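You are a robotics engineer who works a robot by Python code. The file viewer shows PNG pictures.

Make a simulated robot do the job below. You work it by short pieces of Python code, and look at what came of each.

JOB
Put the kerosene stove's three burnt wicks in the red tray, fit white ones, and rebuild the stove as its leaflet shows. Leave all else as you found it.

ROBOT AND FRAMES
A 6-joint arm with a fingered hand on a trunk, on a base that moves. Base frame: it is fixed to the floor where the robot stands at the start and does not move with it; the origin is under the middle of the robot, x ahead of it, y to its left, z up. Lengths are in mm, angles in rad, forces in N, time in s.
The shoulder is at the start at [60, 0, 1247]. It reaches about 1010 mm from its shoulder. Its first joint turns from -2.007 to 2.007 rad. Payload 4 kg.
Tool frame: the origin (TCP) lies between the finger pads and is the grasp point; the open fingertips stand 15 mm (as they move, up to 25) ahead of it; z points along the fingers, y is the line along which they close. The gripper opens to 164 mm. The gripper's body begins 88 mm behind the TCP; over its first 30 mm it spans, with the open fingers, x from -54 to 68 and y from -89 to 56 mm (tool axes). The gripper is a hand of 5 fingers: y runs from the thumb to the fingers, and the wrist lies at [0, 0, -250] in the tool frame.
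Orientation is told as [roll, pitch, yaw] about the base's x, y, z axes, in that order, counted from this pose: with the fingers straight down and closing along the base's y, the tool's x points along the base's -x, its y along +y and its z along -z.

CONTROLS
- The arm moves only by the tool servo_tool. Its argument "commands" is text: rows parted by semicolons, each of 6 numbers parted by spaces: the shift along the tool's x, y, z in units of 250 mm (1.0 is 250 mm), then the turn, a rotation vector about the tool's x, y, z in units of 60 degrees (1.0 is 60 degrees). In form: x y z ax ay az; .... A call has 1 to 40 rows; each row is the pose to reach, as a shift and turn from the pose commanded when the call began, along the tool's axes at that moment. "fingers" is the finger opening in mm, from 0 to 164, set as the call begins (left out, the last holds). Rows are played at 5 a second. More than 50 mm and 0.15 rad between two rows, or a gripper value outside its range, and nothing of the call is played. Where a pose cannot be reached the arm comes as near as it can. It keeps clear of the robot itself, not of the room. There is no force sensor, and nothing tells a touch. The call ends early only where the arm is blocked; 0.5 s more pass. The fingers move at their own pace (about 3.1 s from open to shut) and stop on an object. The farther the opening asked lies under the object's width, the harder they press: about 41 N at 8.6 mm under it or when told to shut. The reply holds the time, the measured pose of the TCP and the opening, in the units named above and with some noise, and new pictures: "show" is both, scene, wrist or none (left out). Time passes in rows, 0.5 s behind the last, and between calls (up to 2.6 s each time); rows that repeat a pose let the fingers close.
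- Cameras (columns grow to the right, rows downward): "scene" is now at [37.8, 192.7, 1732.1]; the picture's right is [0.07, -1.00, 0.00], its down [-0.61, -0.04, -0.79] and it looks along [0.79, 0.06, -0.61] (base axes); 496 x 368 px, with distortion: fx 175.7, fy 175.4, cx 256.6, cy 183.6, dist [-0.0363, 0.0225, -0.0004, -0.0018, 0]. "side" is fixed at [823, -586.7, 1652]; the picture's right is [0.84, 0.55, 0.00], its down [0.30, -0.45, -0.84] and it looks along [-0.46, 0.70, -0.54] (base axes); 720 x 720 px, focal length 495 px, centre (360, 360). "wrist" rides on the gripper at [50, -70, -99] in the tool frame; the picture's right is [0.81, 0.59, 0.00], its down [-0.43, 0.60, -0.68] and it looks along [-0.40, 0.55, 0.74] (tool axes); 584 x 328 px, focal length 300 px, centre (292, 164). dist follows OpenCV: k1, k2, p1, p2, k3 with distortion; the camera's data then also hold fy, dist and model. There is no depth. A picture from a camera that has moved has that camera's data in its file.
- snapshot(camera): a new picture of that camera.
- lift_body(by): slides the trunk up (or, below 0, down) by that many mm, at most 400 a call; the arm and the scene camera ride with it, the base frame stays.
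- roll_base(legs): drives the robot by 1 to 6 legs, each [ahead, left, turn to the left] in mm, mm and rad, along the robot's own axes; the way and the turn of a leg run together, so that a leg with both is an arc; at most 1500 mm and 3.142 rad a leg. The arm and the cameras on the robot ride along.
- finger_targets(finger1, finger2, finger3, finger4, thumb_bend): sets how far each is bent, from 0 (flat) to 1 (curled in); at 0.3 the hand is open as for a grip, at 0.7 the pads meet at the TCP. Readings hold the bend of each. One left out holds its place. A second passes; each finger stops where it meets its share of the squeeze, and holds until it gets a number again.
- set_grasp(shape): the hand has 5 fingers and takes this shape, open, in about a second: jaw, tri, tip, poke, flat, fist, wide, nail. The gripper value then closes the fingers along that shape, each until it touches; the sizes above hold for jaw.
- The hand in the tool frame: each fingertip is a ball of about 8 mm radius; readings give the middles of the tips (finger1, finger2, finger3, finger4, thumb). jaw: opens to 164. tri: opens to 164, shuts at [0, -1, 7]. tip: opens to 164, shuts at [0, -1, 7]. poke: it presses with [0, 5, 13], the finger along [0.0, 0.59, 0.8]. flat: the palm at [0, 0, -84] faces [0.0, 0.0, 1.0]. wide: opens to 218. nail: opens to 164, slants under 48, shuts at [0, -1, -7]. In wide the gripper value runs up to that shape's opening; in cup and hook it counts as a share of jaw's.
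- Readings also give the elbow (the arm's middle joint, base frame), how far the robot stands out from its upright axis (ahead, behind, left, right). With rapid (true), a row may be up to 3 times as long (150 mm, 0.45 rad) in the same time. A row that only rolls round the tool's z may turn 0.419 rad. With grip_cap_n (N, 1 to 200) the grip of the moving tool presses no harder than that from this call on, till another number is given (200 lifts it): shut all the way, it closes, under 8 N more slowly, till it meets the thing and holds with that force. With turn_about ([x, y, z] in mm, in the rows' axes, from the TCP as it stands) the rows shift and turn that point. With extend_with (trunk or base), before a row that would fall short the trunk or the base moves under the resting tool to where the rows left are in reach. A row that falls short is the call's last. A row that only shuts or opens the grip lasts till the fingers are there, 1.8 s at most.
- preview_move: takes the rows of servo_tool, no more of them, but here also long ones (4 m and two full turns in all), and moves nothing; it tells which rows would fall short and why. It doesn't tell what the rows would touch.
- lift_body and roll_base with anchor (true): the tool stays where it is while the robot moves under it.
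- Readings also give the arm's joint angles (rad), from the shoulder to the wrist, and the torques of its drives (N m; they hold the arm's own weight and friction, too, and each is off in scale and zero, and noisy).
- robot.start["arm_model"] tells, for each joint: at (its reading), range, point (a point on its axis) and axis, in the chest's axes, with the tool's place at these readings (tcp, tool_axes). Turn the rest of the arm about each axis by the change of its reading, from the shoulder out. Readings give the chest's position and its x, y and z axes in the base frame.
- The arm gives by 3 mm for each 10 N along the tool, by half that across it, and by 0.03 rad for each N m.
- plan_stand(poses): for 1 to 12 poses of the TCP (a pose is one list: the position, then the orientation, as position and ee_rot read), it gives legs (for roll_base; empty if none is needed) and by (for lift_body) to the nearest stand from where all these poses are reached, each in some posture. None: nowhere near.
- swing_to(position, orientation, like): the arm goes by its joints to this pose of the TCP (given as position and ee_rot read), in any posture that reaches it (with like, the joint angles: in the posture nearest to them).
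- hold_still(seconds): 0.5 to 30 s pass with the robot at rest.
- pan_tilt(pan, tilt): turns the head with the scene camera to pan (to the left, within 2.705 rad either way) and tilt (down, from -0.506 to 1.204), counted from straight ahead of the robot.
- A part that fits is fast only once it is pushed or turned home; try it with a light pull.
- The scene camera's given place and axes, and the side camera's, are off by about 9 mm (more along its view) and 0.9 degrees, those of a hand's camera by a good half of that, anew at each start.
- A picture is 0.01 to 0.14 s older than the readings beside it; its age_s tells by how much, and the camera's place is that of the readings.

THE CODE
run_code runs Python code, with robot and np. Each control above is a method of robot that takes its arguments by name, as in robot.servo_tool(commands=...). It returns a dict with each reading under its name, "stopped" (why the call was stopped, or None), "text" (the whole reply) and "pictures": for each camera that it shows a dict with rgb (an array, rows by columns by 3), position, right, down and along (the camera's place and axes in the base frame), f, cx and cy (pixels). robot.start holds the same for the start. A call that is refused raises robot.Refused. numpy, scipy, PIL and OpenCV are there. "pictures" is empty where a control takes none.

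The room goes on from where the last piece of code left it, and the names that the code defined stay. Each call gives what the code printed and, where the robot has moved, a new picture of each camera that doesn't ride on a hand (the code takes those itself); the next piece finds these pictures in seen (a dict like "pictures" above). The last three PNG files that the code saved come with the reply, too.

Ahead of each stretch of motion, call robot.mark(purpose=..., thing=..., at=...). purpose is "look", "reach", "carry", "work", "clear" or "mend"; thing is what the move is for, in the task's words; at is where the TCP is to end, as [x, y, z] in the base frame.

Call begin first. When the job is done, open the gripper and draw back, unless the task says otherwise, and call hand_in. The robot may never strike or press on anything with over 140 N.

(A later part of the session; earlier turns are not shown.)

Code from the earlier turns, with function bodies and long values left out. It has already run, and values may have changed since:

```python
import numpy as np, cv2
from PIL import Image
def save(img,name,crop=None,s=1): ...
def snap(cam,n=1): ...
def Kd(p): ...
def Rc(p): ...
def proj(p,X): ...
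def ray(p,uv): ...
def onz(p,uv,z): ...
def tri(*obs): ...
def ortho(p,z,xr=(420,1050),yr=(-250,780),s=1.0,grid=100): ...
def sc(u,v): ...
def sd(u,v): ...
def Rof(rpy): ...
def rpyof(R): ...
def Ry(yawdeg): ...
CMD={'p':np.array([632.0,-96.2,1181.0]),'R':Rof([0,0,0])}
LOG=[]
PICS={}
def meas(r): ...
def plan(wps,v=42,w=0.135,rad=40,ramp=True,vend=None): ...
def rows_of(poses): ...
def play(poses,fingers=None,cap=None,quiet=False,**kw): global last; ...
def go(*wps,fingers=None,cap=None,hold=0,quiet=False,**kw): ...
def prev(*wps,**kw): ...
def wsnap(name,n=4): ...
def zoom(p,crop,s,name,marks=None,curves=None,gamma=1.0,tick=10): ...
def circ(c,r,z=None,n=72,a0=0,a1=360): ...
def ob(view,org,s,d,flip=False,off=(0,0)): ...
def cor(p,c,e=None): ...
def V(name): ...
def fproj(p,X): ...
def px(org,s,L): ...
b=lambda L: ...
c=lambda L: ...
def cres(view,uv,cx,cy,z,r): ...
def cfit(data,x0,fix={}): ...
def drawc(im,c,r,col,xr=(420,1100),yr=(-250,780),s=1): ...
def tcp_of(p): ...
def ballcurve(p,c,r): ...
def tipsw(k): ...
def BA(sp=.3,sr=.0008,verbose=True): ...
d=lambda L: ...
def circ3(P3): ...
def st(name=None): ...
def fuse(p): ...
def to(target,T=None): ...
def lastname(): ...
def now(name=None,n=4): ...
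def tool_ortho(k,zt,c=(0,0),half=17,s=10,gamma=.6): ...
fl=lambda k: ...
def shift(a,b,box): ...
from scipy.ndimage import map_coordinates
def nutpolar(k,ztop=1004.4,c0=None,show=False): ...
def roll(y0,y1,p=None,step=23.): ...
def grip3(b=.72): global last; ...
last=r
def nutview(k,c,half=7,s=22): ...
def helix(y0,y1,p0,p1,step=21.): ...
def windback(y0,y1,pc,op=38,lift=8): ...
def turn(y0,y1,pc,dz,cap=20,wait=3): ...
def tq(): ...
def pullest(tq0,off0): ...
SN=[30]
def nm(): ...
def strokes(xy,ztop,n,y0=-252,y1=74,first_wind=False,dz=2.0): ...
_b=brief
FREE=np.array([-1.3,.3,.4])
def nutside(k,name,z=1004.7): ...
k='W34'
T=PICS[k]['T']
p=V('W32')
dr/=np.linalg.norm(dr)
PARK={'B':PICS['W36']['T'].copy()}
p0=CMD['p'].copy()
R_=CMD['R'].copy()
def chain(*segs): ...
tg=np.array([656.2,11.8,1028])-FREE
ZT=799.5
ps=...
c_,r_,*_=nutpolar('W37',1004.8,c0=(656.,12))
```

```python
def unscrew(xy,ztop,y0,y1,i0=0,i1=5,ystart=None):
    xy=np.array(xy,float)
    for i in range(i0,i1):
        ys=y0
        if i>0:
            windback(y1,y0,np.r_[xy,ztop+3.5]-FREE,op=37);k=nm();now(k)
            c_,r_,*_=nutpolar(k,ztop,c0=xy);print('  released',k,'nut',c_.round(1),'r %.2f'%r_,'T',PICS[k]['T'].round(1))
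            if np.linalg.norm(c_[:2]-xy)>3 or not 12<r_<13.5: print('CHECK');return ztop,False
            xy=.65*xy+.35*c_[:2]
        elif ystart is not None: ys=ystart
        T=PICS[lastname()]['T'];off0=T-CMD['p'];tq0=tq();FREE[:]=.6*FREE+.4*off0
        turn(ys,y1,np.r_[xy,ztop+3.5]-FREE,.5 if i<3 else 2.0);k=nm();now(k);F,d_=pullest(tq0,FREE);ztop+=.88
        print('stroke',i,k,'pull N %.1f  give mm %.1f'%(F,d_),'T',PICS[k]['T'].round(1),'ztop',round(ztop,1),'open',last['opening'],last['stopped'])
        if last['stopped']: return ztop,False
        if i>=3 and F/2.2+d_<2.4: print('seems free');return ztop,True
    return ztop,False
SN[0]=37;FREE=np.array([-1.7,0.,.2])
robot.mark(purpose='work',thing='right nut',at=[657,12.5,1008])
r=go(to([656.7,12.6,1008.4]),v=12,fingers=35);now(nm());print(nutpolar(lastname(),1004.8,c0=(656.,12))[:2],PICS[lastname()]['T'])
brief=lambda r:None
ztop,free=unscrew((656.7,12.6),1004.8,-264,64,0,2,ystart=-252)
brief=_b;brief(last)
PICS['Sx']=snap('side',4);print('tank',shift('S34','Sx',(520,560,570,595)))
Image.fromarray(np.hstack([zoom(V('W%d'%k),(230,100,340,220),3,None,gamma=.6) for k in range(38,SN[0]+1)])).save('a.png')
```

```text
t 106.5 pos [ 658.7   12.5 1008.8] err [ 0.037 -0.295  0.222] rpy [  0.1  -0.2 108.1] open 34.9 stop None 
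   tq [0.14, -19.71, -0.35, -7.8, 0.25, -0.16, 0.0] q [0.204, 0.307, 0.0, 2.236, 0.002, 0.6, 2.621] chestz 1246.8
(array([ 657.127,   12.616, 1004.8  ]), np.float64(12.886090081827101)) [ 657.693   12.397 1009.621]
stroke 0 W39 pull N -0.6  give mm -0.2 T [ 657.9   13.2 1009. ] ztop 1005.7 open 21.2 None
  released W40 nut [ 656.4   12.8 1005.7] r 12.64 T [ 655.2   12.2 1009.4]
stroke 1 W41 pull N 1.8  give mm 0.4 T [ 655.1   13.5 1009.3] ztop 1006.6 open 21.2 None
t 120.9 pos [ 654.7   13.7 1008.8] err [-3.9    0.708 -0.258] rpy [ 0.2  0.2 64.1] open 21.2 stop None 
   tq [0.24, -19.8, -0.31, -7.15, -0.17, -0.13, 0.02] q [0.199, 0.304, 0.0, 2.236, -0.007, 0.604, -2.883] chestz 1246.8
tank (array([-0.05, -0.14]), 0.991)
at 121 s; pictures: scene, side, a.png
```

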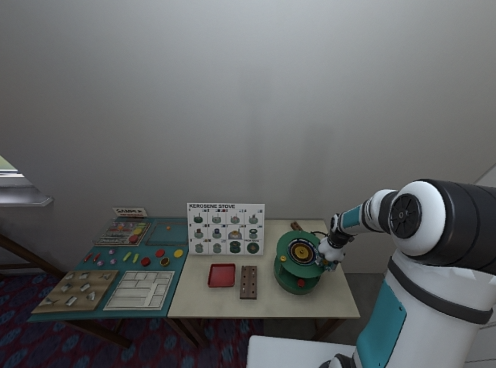

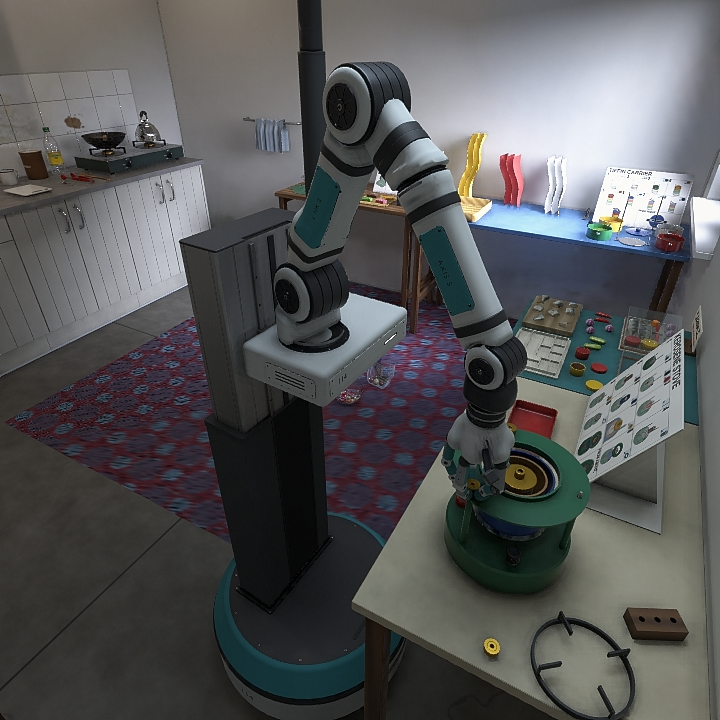

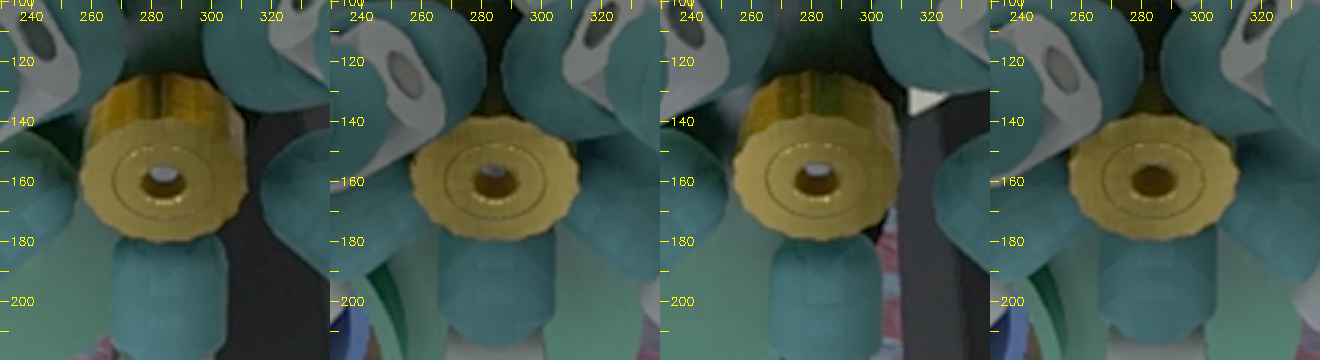

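```python
brief=lambda r:None
n0=SN[0]+1
ztop,free=unscrew((656.5,12.7),ztop,-264,64,2,5)
brief=_b;brief(last)
PICS['Sx']=snap('side',4);print('tank',shift('S34','Sx',(520,560,570,595)))
Image.fromarray(np.hstack([zoom(V('W%d'%k),(240,100,330,220),2.6,None,gamma=.6) for k in range(n0,SN[0]+1)])).save('a.png')
```

```text
released W42 nut [ 657.    12.7 1006.6] r 12.76 T [ 657.4   11.8 1010.8]
stroke 2 W43 pull N 2.4  give mm 1.6 T [ 655.9   12.4 1009. ] ztop 1007.4 open 20.0 None
  released W44 nut [ 656.6   12.  1007.4] r 12.66 T [ 656.    12.1 1010.5]
stroke 3 W45 pull N 10.7  give mm 2.0 T [ 656.    13.  1010.9] ztop 1008.3 open 19.8 None
  released W46 nut [ 656.4   13.2 1008.3] r 12.67 T [ 656.4   14.  1011.5]
stroke 4 W47 pull N 2.7  give mm 1.4 T [ 656.5   12.6 1012.4] ztop 1009.2 open 24.8 None
t 151.8 pos [ 657.3   12.2 1012.7] err [-1.286 -0.794 -0.473] rpy [ 0.   0.  64.2] open 24.8 stop None 
   tq [0.74, -21.11, -0.51, -9.54, -0.04, -0.44, 0.09] q [0.206, 0.297, 0.0, 2.236, 0.003, 0.607, -2.899] chestz 1245.8
tank (array([-0.05, -0.17]), 0.99)
at 152 s; pictures: scene, side, a.png
```

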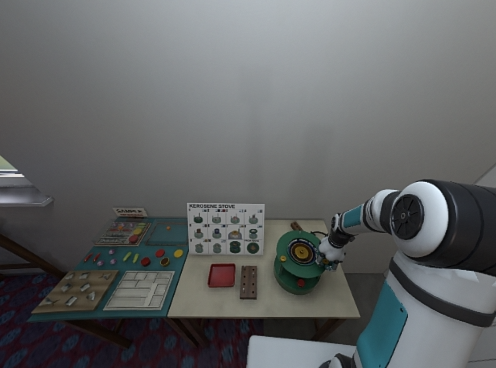

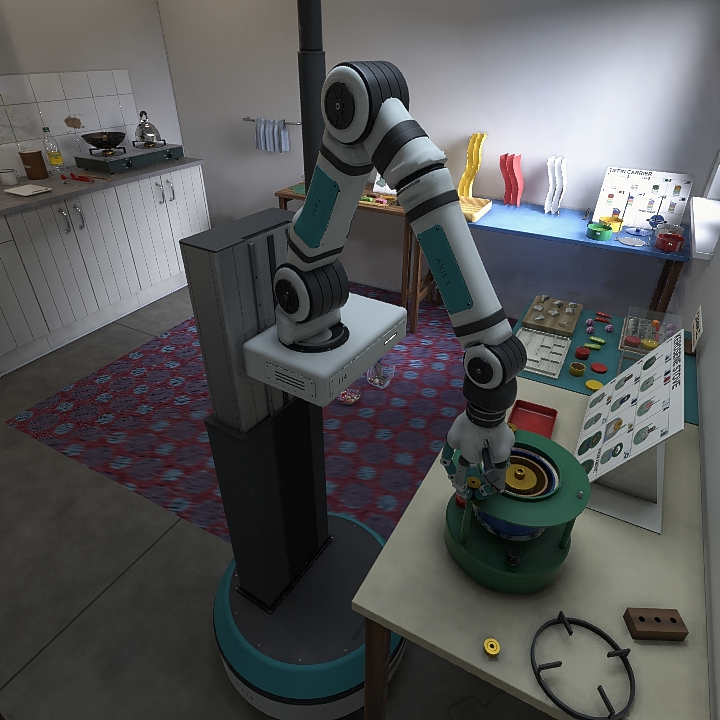

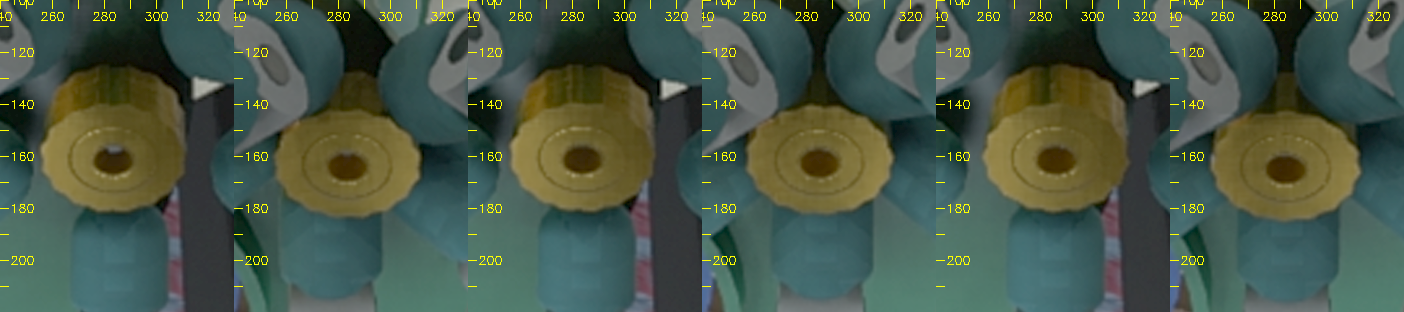

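```python
T0=PICS[lastname()]['T'].copy();tq0=tq()
robot.mark(purpose='carry',thing='right nut',at=[590,-100,814])
r=go(CMD['p']+[0,0,3.5],v=3);now(nm());T1=PICS[lastname()]['T'];print(T1-T0,tq()-tq0)
def nutrel(k,c0=None):
    T=PICS[k]['T'];c_,r_,*_=nutpolar(k,T[2]-3,c0=T[:2]);p=V(k);d=c_-p['position']
    dz=(T[2]-3)-p['position'][2];best=None
    for h in np.arange(-8,3,.1):
        X=p['position']+d*((T[2]+h)-p['position'][2])/dz;e=np.linalg.norm((X-T)[:2])
        if best is None or e<best[0]: best=(e,h)
    return best
print(nutrel('W47'),nutrel(lastname()),nutrel('W35'))
if T1[2]-T0[2]>2.2:
    h=nutrel(lastname())[1]
    r=go(CMD['p']+[0,0,22],([592,-100,1030],20),([592,-100,ZT+12-h+1.5],-10),rad=[12,50],v=[25,42,42]);st(nm());print(nutrel(lastname()))
zoom(V(lastname()),(200,70,370,230),5,'a.png',gamma=.6)
```

```text
t 152.8 pos [ 655.4   13.2 1016.1] err [-3.186  0.206 -0.573] rpy [ 0.1  0.1 64.2] open 25.7 stop None 
   tq [0.48, -21.98, -0.36, -10.15, -0.2, -0.32, 0.07] q [0.204, 0.29, 0.0, 2.236, 0.002, 0.618, -2.896] chestz 1245.8
[-0.816  0.248  3.628] [-0.26 -0.87  0.15 -0.61 -0.16  0.12 -0.02]
(np.float64(0.060293703232204815), np.float64(-1.4000000000000234)) (np.float64(0.27296959029956547), np.float64(-1.1000000000000245)) (np.float64(0.2533478050994045), np.float64(-3.9000000000000146))
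t 155.9 pos [ 586.3 -100.4  815.1] err [-5.7 -0.4  1. ] rpy [  0.1  -0.1 -10. ] open 25.9 stop None 
   tq [0.5, -24.37, -0.56, -2.92, 0.1, -0.32, 0.0] q [0.538, 0.82, 0.0, 2.18, 0.014, 0.141, -1.948] chestz 1246.7
  TCP [ 587.2 -100.4  814.2] off [-4.8 -0.4  0.1] rpy [ 0.08 -0.02 -9.99] tips [[10.6, 12.6, 4.9], [-11.8, 13.0, 5.5], [0.1, -18.5, 5.6]] circle(tool) [-0.84 -0.86] r 9.67 tipz [809.4 808.8 808.6]
(np.float64(0.32959479553103344), np.float64(-0.9000000000000252))
at 156 s; pictures: scene, side, a.png
```

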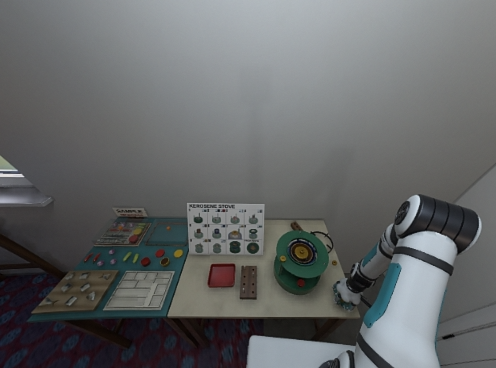

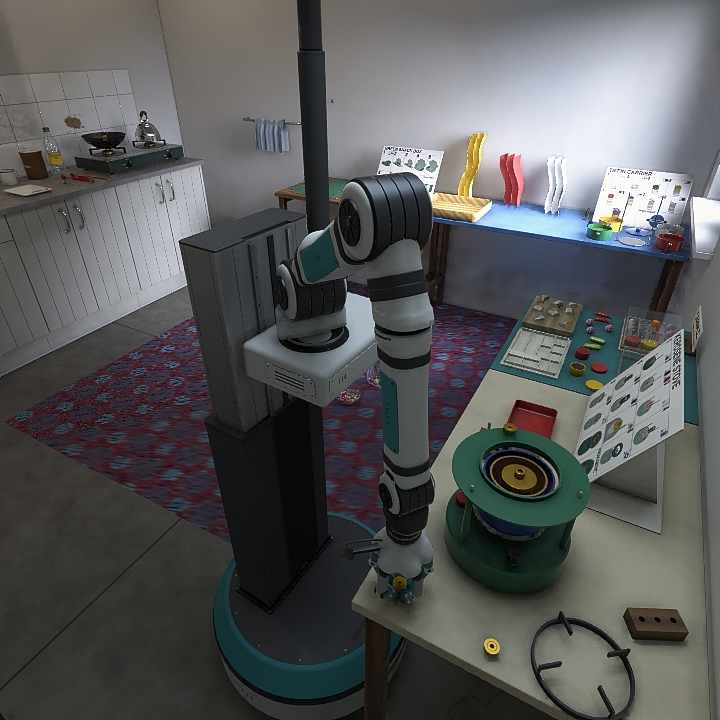

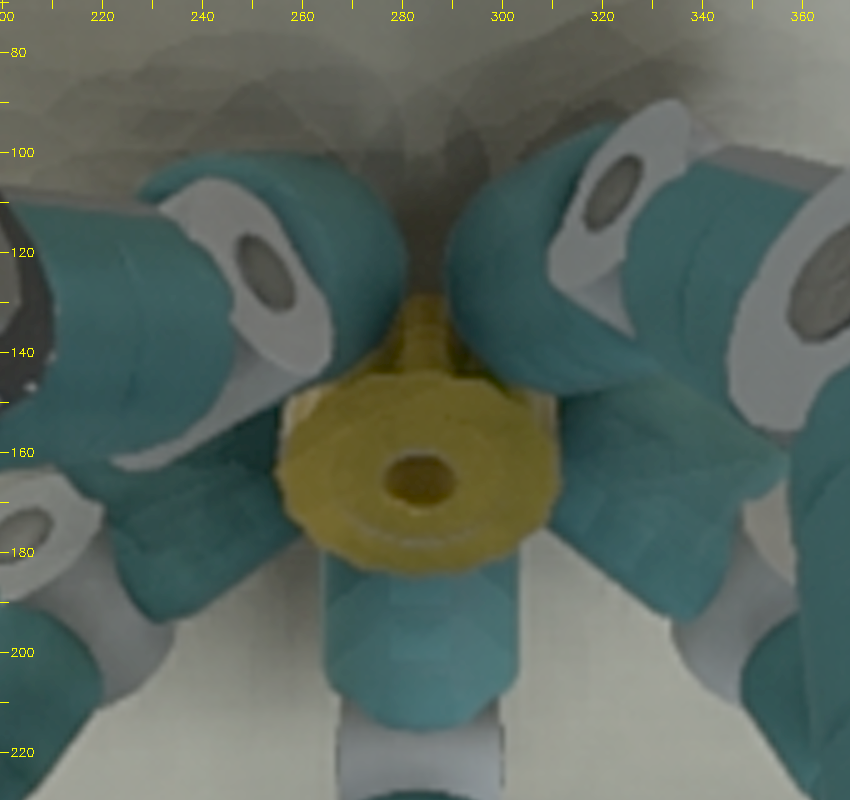

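```python
r=go(CMD['p']+[0,0,-1.5],v=3,quiet=True);now(nm());PARK['R']=PICS[lastname()]['T'].copy();print(PARK)
robot.mark(purpose='reach',thing='left nut',at=[661,193,1008])
p0=CMD['p'].copy();R_=CMD['R'].copy();FREE=np.array([-2.5,0,0]);tg=np.array([660.8,193,1028])-FREE
ps=chain([(p0,R_)]*2,lambda:plan([(p0+[0,0,25],-10),([592,-90,1055],-58),([650,160,1055],-105),(tg,-115)],w=.14,rad=[10,60,30]),lambda:roll(-115,-238,tg))
r=play(ps,fingers=37)
st(nm());c_,r_,*_=nutpolar(lastname(),1004.7,c0=(661.,193));print(c_,r_)
zoom(V(lastname()),(200,60,380,230),5,'a.png',gamma=.6,curves=[circ(c_,12.6)])
```

```text
{'B': array([ 769.492, -114.539,  815.11 ]), 'R': array([ 587.384, -100.524,  814.103])}
t 162.9 pos [ 662.   193.9 1027.9] err [-1.3  0.9 -0.1] rpy [  0.    0.1 121.9] open 36.9 stop None 
   tq [0.03, -20.45, -0.56, -9.16, 0.02, -0.19, 0.01] q [-0.243, 0.278, 0.0, 2.208, 0.0, 0.656, 2.829] chestz 1246.3
  TCP [ 661.1  194.2 1027.9] off [-2.2  1.2 -0.1] rpy [  0.02   0.05 121.87] tips [[15.6, 21.0, 5.8], [-15.9, 21.0, 5.8], [-0.9, -26.2, 6.9]] circle(tool) [-0.15  0.02] r 18.23 tipz [1022.1 1022.1 1020.9]
[ 661.114  195.284 1004.7  ] 12.479711817703105
at 163 s; pictures: scene, side, a.png
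```

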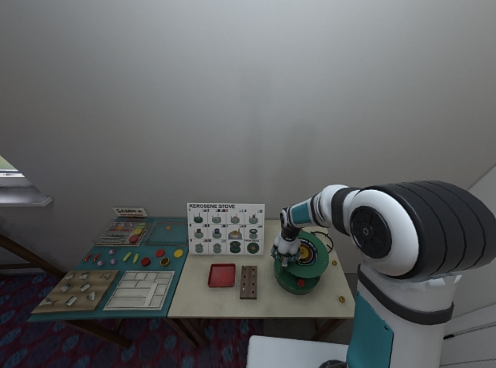

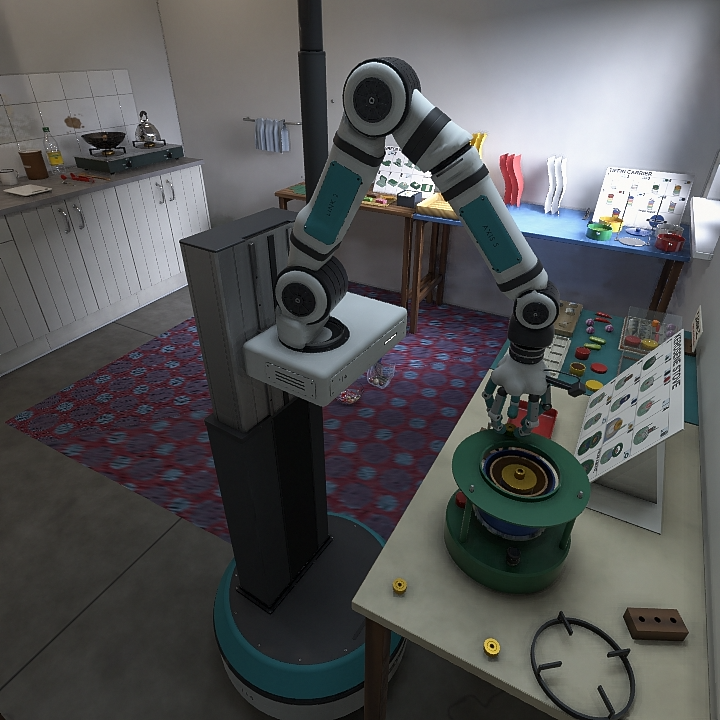

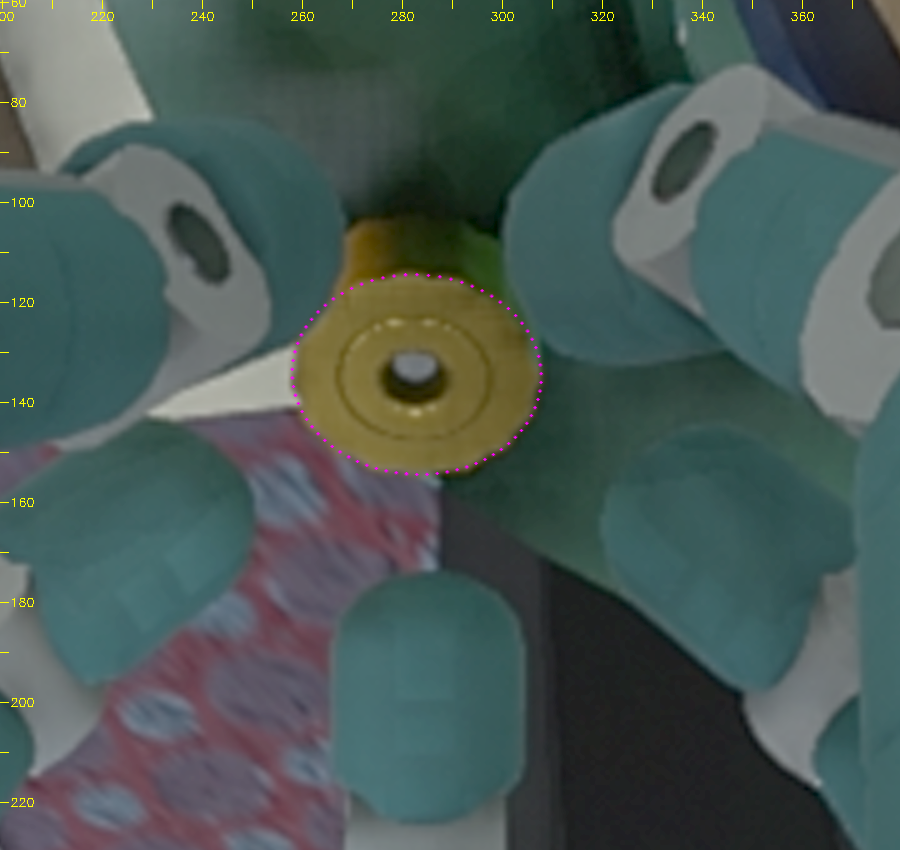

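```python
robot.mark(purpose='work',thing='left nut',at=[661,195,1008])
r=go(to([661.1,195.2,1008.4]),v=12,fingers=34);now(nm());cL=nutpolar(lastname(),1004.7,c0=(661.,195))[:2];print(cL,PICS[lastname()]['T'])
brief=lambda r:None;n0=SN[0]+1
ztop,free=unscrew((cL[0][:2]+[661.1,195.2])/2,1004.7,-239,89,0,5,ystart=-238)
brief=_b;brief(last)
PICS['Sx']=snap('side',4);print('tank',shift('S34','Sx',(520,560,570,595)));print(nutrel(lastname()))
Image.fromarray(np.hstack([zoom(V('W%d'%k),(250,110,320,200),2.2,None,gamma=.6,tick=0) for k in range(n0,SN[0]+1)])).save('a.png')
```

```text
t 164.0 pos [ 662.1  193.6 1011.2] err [-1.2   -0.4    2.658] rpy [  0.1   0.1 122. ] open 35.1 stop None 
   tq [0.17, -18.44, -0.14, -6.67, 0.15, -0.39, 0.0] q [-0.244, 0.319, 0.0, 2.21, 0.002, 0.613, 2.827] chestz 1246.4
(array([ 660.359,  195.37 , 1004.7  ]), np.float64(11.440599976985483)) [ 661.287  193.907 1011.242]
stroke 0 W53 pull N -1.7  give mm -2.4 T [ 661.1  194.  1011.1] ztop 1005.6 open 34.6 None
  released W54 nut [ 661.2  194.9 1005.6] r 12.51 T [ 660.8  195.5 1008.5]
stroke 1 W55 pull N 6.3  give mm 1.2 T [ 661.7  195.2 1008.4] ztop 1006.5 open 33.1 None
  released W56 nut [ 660.5  194.3 1006.5] r 12.69 T [ 660.5  194.8 1009.6]
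stroke 2 W57 pull N 2.0  give mm 1.7 T [ 660.4  194.1 1008.8] ztop 1007.3 open 28.2 None
  released W58 nut [ 661.2  194.6 1007.3] r 12.53 T [ 660.7  195.2 1010.2]
stroke 3 W59 pull N 12.4  give mm 2.7 T [ 661.1  194.4 1010.1] ztop 1008.2 open 20.8 None
  released W60 nut [ 661.7  194.9 1008.2] r 12.47 T [ 661.5  196.  1010.8]
stroke 4 W61 pull N 3.9  give mm -0.2 T [ 661.2  195.  1014. ] ztop 1009.1 open 18.8 None
seems free
t 208.0 pos [ 660.9  194.3 1013.5] err [-2.465  0.013 -0.136] rpy [ 0.2  0.3 89.1] open 18.8 stop None 
   tq [0.15, -20.94, -0.48, -9.63, 0.18, -0.07, 0.08] q [-0.248, 0.312, 0.0, 2.21, -0.007, 0.621, -2.873] chestz 1247.0
tank (array([-0.01, -0.15]), 0.99)
(np.float64(0.21658014477693924), np.float64(-1.9000000000000217))
at 208 s; pictures: scene, side, a.png
```

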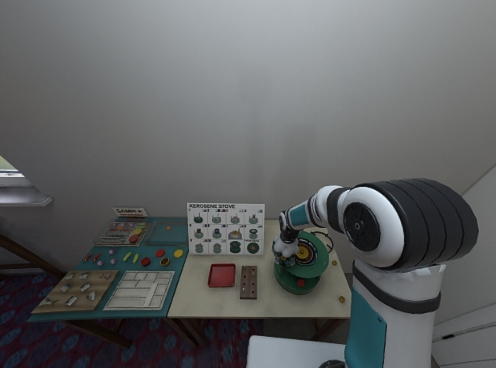

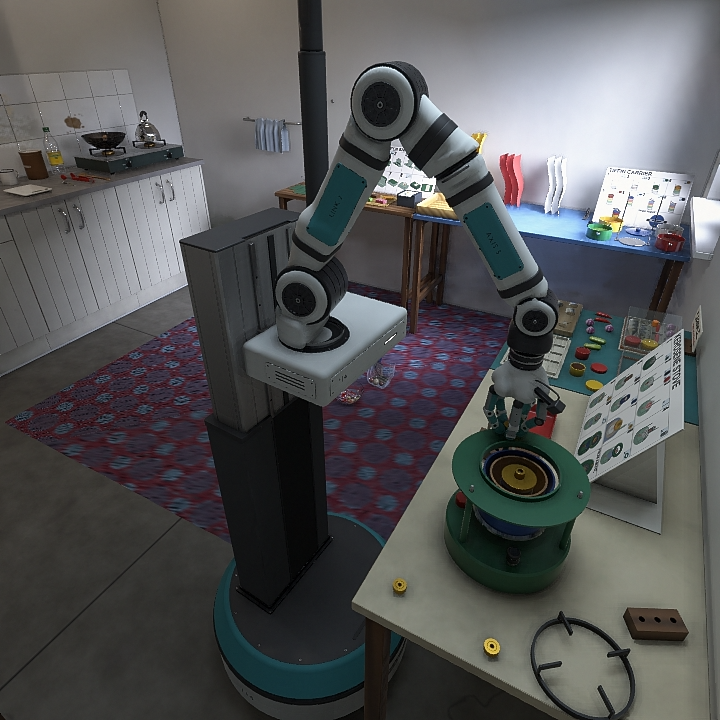

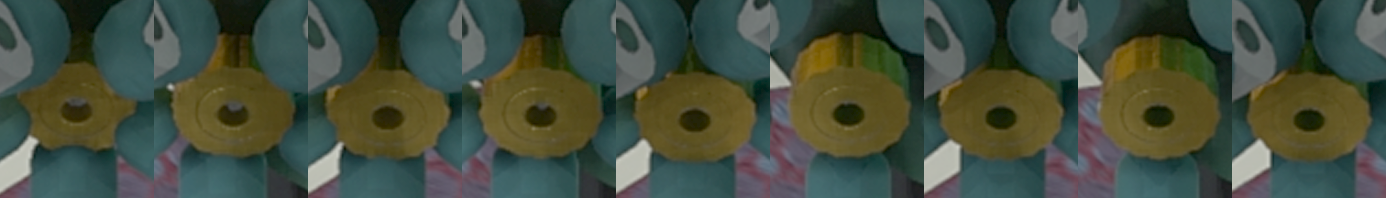

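```python
robot.mark(purpose='carry',thing='left nut',at=[536,246,814])
h=nutrel(lastname())[1];T0=PICS[lastname()]['T'].copy()
r=go(CMD['p']+[0,0,4],v=4,quiet=True);now(nm());T1=PICS[lastname()]['T'];print(T1-T0);h=nutrel(lastname())[1];print(h)
if T1[2]-T0[2]>2.5:
    r=go(CMD['p']+[0,0,20],([539,246,1032],50),([539,246,ZT+12-h+2],8),rad=[12,40],v=[25,42,42]);st(nm());print(nutrel(lastname()))
zoom(V(lastname()),(100,0,480,328),3,'a.png',gamma=.6)
```

```text
[-0.365 -0.981  3.427]
-1.3000000000000238
t 212.1 pos [538.8 247.6 816.6] err [-0.2  1.6  1.8] rpy [ 0.  -0.1  7.7] open 19.5 stop None 
   tq [0.08, -19.74, -0.43, -0.31, 0.18, -0.03, 0.04] q [-0.504, 0.78, 0.0, 2.358, 0.045, 0.002, -1.246] chestz 1247.2
  TCP [538.9 248.1 815.6] off [-0.1  2.1  0.8] rpy [ 0.01 -0.09  7.67] tips [[10.3, 14.6, 5.3], [-10.0, 14.2, 7.1], [-1.0, -16.3, 6.2]] circle(tool) [0.42 0.7 ] r 9.06 tipz [810.3 808.6 809.4]
(np.float64(0.45414075846727936), np.float64(-1.9000000000000217))
at 212 s; pictures: scene, side, a.png
```

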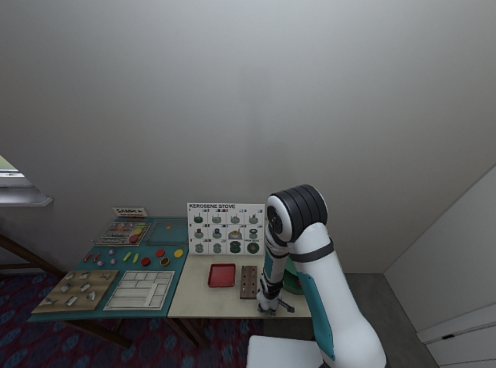

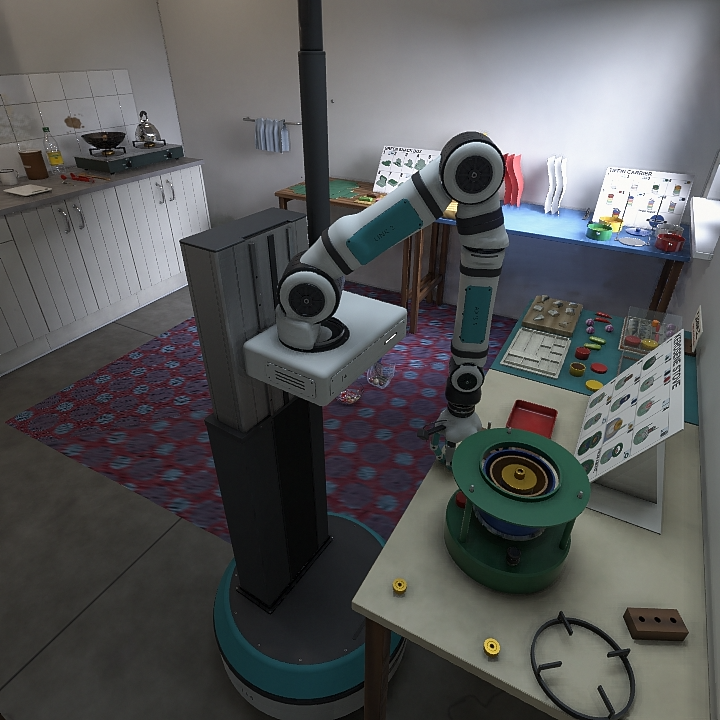

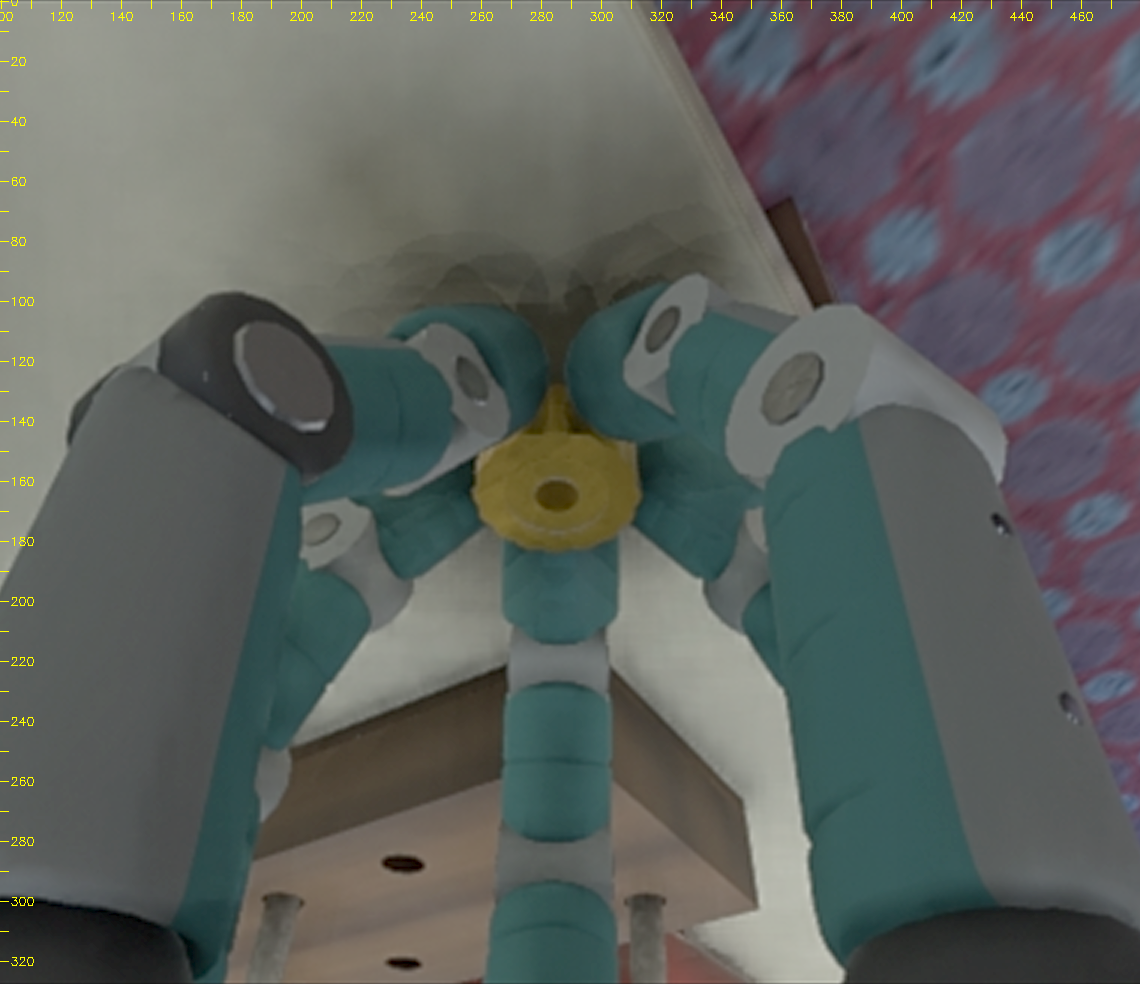

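```python
r=go(CMD['p']+[0,0,-2],v=3,quiet=True);now(nm());PARK['L']=PICS[lastname()]['T'].copy();print(PARK)
NR=np.array([656.6,12.6,1004.8]);NL=np.array([661.1,194.8,1004.7]);NB=np.array([815.9,100.4,1004.4]);ctr=(NR+NL+NB)/3;print(ctr)
robot.mark(purpose='reach',thing='top plate',at=[711,102.6,1008])
p0=CMD['p'].copy();R_=CMD['R'].copy();tg=np.array([ctr[0],ctr[1],1050])-np.array([-1.8,.5,.3])
ps=chain([(p0,R_)],lambda:plan([(p0+[0,0,30],8),([545,240,1075],-5),(tg,-20)],rad=[10,60]))
r=play(ps,fingers=164);st(nm());KP=lastname();PICS['SP']=snap('side',8)
zoom(V(KP),(100,0,480,328),3,'a.png',gamma=.7,curves=[circ(ctr,72.4,1000),circ(ctr,68.5,1000),circ(ctr,121,992)])
```

```text
{'B': array([ 769.492, -114.539,  815.11 ]), 'R': array([ 587.384, -100.524,  814.103]), 'L': array([539.217, 248.036, 814.281])}
[ 711.2    102.6   1004.633]
t 218.7 pos [ 711.1  100.8 1046.9] err [-1.9 -1.3 -2.8] rpy [  0.    0.3 -19.9] open 164.0 stop None 
   tq [-0.13, -21.73, -0.49, -9.73, -0.01, -0.14, 0.08] q [-0.016, 0.319, 0.0, 2.077, 0.003, 0.75, -1.21] chestz 1246.4
  TCP [ 711.   101.  1046.9] off [-2.  -1.1 -2.8] rpy [  0.03   0.35 -19.94] tips [[52.6, 73.9, 7.3], [-52.9, 73.2, 7.8], [0.0, -90.7, 7.1]] circle(tool) [ 0.34 -0.1 ] r 82.6 tipz [1040.  1038.8 1039.8]
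at 219 s; pictures: scene, side, a.png
```

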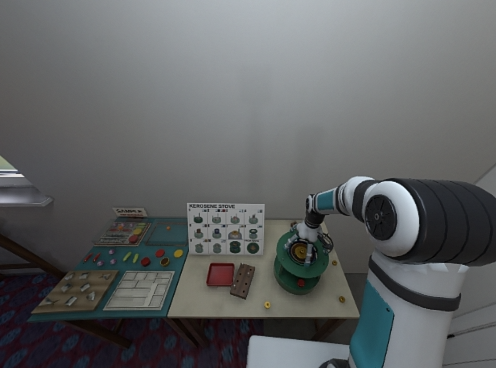

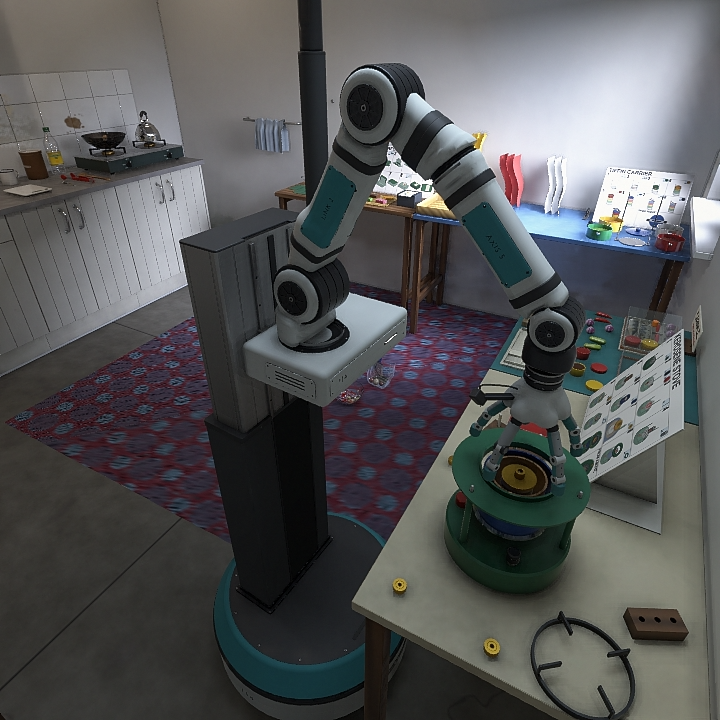

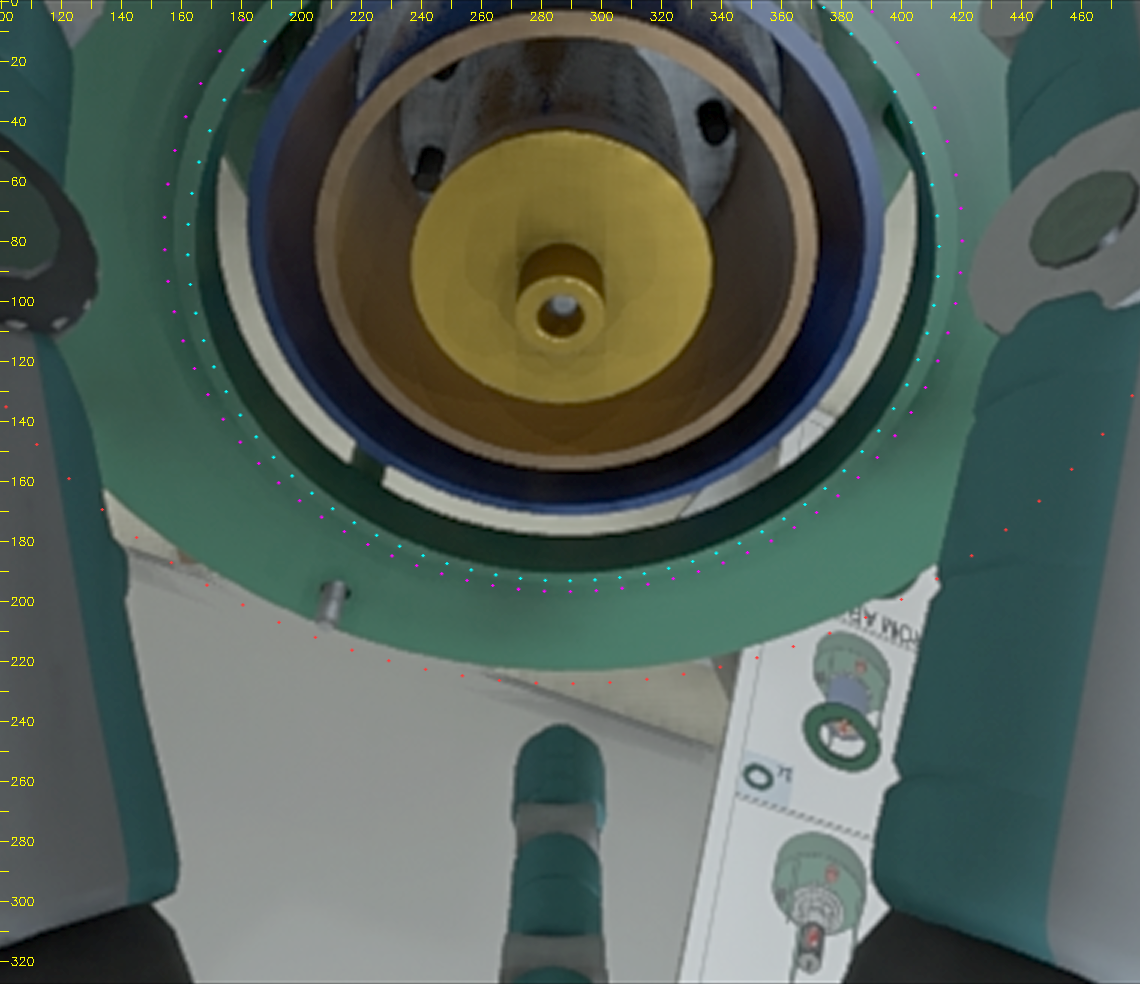

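```python
PICS['C2']=snap('scene',12)
Image.fromarray(np.hstack([zoom(V(k),(200,250,280,315),8,None,gamma=.6) for k in('C1','C2')])).save('a.png')
Image.fromarray(np.hstack([ortho(V(k),ZT+26,xr=(480,780),yr=(220,620),s=1.7,grid=50) for k in('C1','C2')])).save('b.png')
print([ (l[1]['time'],l[1]['opening']) for l in LOG[-4:]])
```

```text
[(209.1, 19.3), (212.1, 19.5), (212.6, 19.8), (218.7, 164.0)]
at 219 s; pictures: a.png, b.png
```

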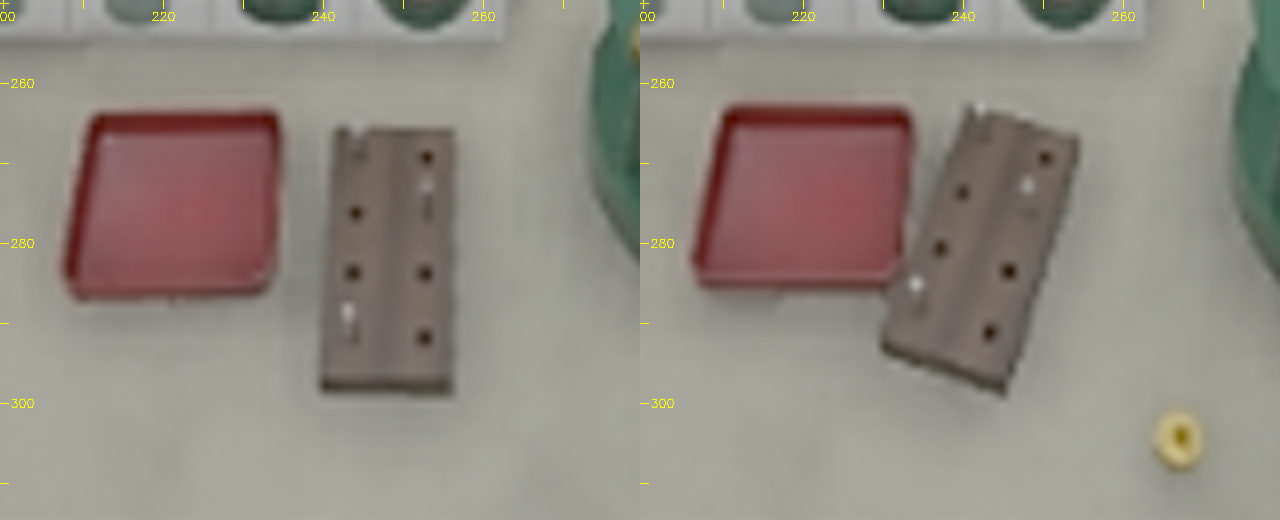

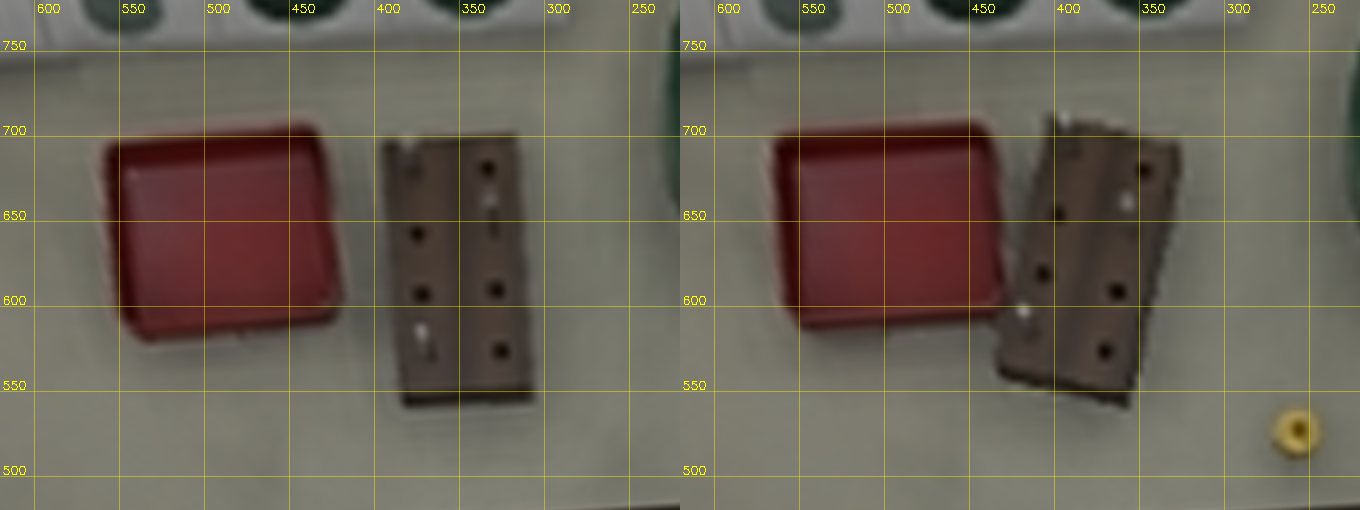

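```python
def fingermask(k):
    # rough mask of the hand in a wrist picture: teal or the fixed knuckle zones
    im=PICS[k]['rgb'].astype(float);r_,g_,b_=im[...,0],im[...,1],im[...,2]
    m=((b_-r_)>.22*b_)&((g_-r_)>.2*g_)&(abs(g_-b_)<.1*g_)
    m=cv2.morphologyEx(m.astype(np.uint8),cv2.MORPH_OPEN,np.ones((5,5),np.uint8));return cv2.dilate(m,np.ones((9,9),np.uint8))>0
def efit(k,c,r,z,win=2.5,ubox=(135,425),vbox=(3,324),fixr=False,arc=None,mask=True,pol=0,ch=None,it=3):
    p=V(k);lab=cv2.cvtColor(p['rgb'].astype(np.float32)/255,cv2.COLOR_RGB2LAB);c_=np.array([c[0],c[1],z],float);a=np.radians(np.arange(0,360,2.))
    M=fingermask(k) if (mask and k[0]=='W') else np.zeros(lab.shape[:2],bool)
    for j in range(it):
        rr=r+np.arange(-win,win+.01,.1);Pn=c_+np.stack([rr[None]*np.cos(a)[:,None],rr[None]*np.sin(a)[:,None],np.zeros((len(a),len(rr)))],-1).reshape(-1,3)
        uv=fproj(p,Pn);L=np.stack([map_coordinates(lab[...,i],[uv[:,1],uv[:,0]],order=3,mode='nearest').reshape(len(a),-1) for i in range(3)],-1)
        G=np.gradient(L,axis=1);g=np.linalg.norm(G,axis=2) if ch is None else G[...,ch]*pol
        i=g[:,2:-2].argmax(1)+2;e=rr[i];s_=g[np.arange(len(a)),i];u=uv.reshape(len(a),-1,2)[:,len(rr)//2]
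        ok=(u[:,0]>ubox[0])&(u[:,0]<ubox[1])&(u[:,1]>vbox[0])&(u[:,1]<vbox[1])&(i>2)&(i<len(rr)-3)
        ui=np.clip(u.round().astype(int),0,[lab.shape[1]-1,lab.shape[0]-1]);ok&=~M[ui[:,1],ui[:,0]]
        if arc is not None: ok&=((np.degrees(a)-arc[0])%360)<((arc[1]-arc[0])%360)
        w0=ok*np.minimum(s_/np.median(s_[ok]),1.3).clip(0);A=np.c_[np.ones(len(a)),np.cos(a),np.sin(a)];w=w0.copy()
        if fixr: A[:,0]=0
        for _ in range(10):
            x=np.linalg.lstsq(A*w[:,None],(e-r)*w,rcond=None)[0];res=e-r-A@x;w=w0/np.sqrt(1+(res/.35)**4)
        c_[:2]+=x[1:];r+=x[0];win=max(1.2,win*.6)
    return c_.round(2),round(r,2),round(float(np.sqrt((w**2*res**2).sum()/(w**2).sum())),2),int((w>.5).sum())
print(KP,PICS[KP]['T'])
for nm_,r_,z,kw in(('spreader',31.8,978.3,dict(ch=2,pol=-1)),('brown',51.2,981.3,dict(ch=0,pol=-1)),('collar_in',68,999.5,dict(ch=0,pol=1,mask=False)),('plate',120,992,dict(ch=0,pol=1,win=5,mask=False))):
    print(nm_,efit(KP,ctr,r_,z,**kw))
for k in('W5','W6'):
  for nm_,r_,z,kw in(('spreader',31.8,978.3,dict(ch=2,pol=-1)),('brown',51.2,981.3,dict(ch=0,pol=-1)),('collar_in',68,999.5,dict(ch=0,pol=1,mask=False)),('plate',120,992,dict(ch=0,pol=1,win=5,mask=False))):
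    print(k,nm_,efit(k,(725.3,105.5),r_,z,**kw))
```

```text
W65 [ 711.039  100.989 1046.921]
spreader (array([712.17, 102.36, 978.3 ]), np.float64(31.28), 0.1, 165)
brown (array([710.14, 102.17, 981.3 ]), np.float64(50.23), 0.08, 180)
collar_in (array([710.12, 102.36, 999.5 ]), np.float64(67.49), 0.09, 143)
plate (array([709.28, 102.  , 992.  ]), np.float64(117.03), 0.15, 42)
W5 spreader (array([725.54, 105.94, 978.3 ]), np.float64(31.51), 0.11, 180)
W5 brown (array([725.44, 105.55, 981.3 ]), np.float64(50.6), 0.09, 127)
W5 collar_in (array([725.56, 105.65, 999.5 ]), np.float64(67.93), 0.09, 112)
W5 plate (array([725.05, 104.99, 992.  ]), np.float64(118.41), 0.13, 34)
W6 spreader (array([725.53, 105.47, 978.3 ]), np.float64(31.37), 0.07, 174)
W6 brown (array([725.3 , 104.79, 981.3 ]), np.float64(50.42), 0.09, 159)
W6 collar_in (array([725.42, 105.2 , 999.5 ]), np.float64(67.97), 0.09, 107)
W6 plate (array([724.93, 103.59, 992.  ]), np.float64(117.45), 0.17, 24)
at 219 s; pictures: none, as the robot has not moved
```

```python
ctr=np.array([710.6,102.4,992.3])
r=go(to([710.4,102.4,1007.3]),v=20);st(nm())
print(efit(lastname(),ctr,68,999.5,ch=0,pol=1,mask=False),efit(lastname(),ctr,50.5,981.3,ch=0,pol=-1))
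zoom(V(lastname()),(100,0,480,328),3,'a.png',gamma=.7)
```

```text
t 219.9 pos [ 710.6  104.8 1009.6] err [-1.761  1.289 -0.479] rpy [ -0.1   0.3 -19.9] open 164.0 stop None 
   tq [-0.3, -23.96, -0.53, -8.84, 0.1, -0.19, 0.06] q [-0.021, 0.396, 0.0, 2.089, 0.002, 0.66, -1.203] chestz 1246.4
  TCP [ 711.1  104.5 1009.6] off [-1.3  1.  -0.5] rpy [ -0.09   0.33 -20.01] tips [[52.6, 73.9, 7.3], [-52.9, 73.2, 7.8], [0.0, -90.7, 7.1]] circle(tool) [ 0.34 -0.1 ] r 82.6 tipz [1002.5 1001.4 1002.7]
(array([711.61, 103.94, 999.5 ]), np.float64(68.11), 0.09, 112) (array([711.43, 103.62, 981.3 ]), np.float64(50.48), 0.07, 176)
at 220 s; pictures: scene, side, a.png
```

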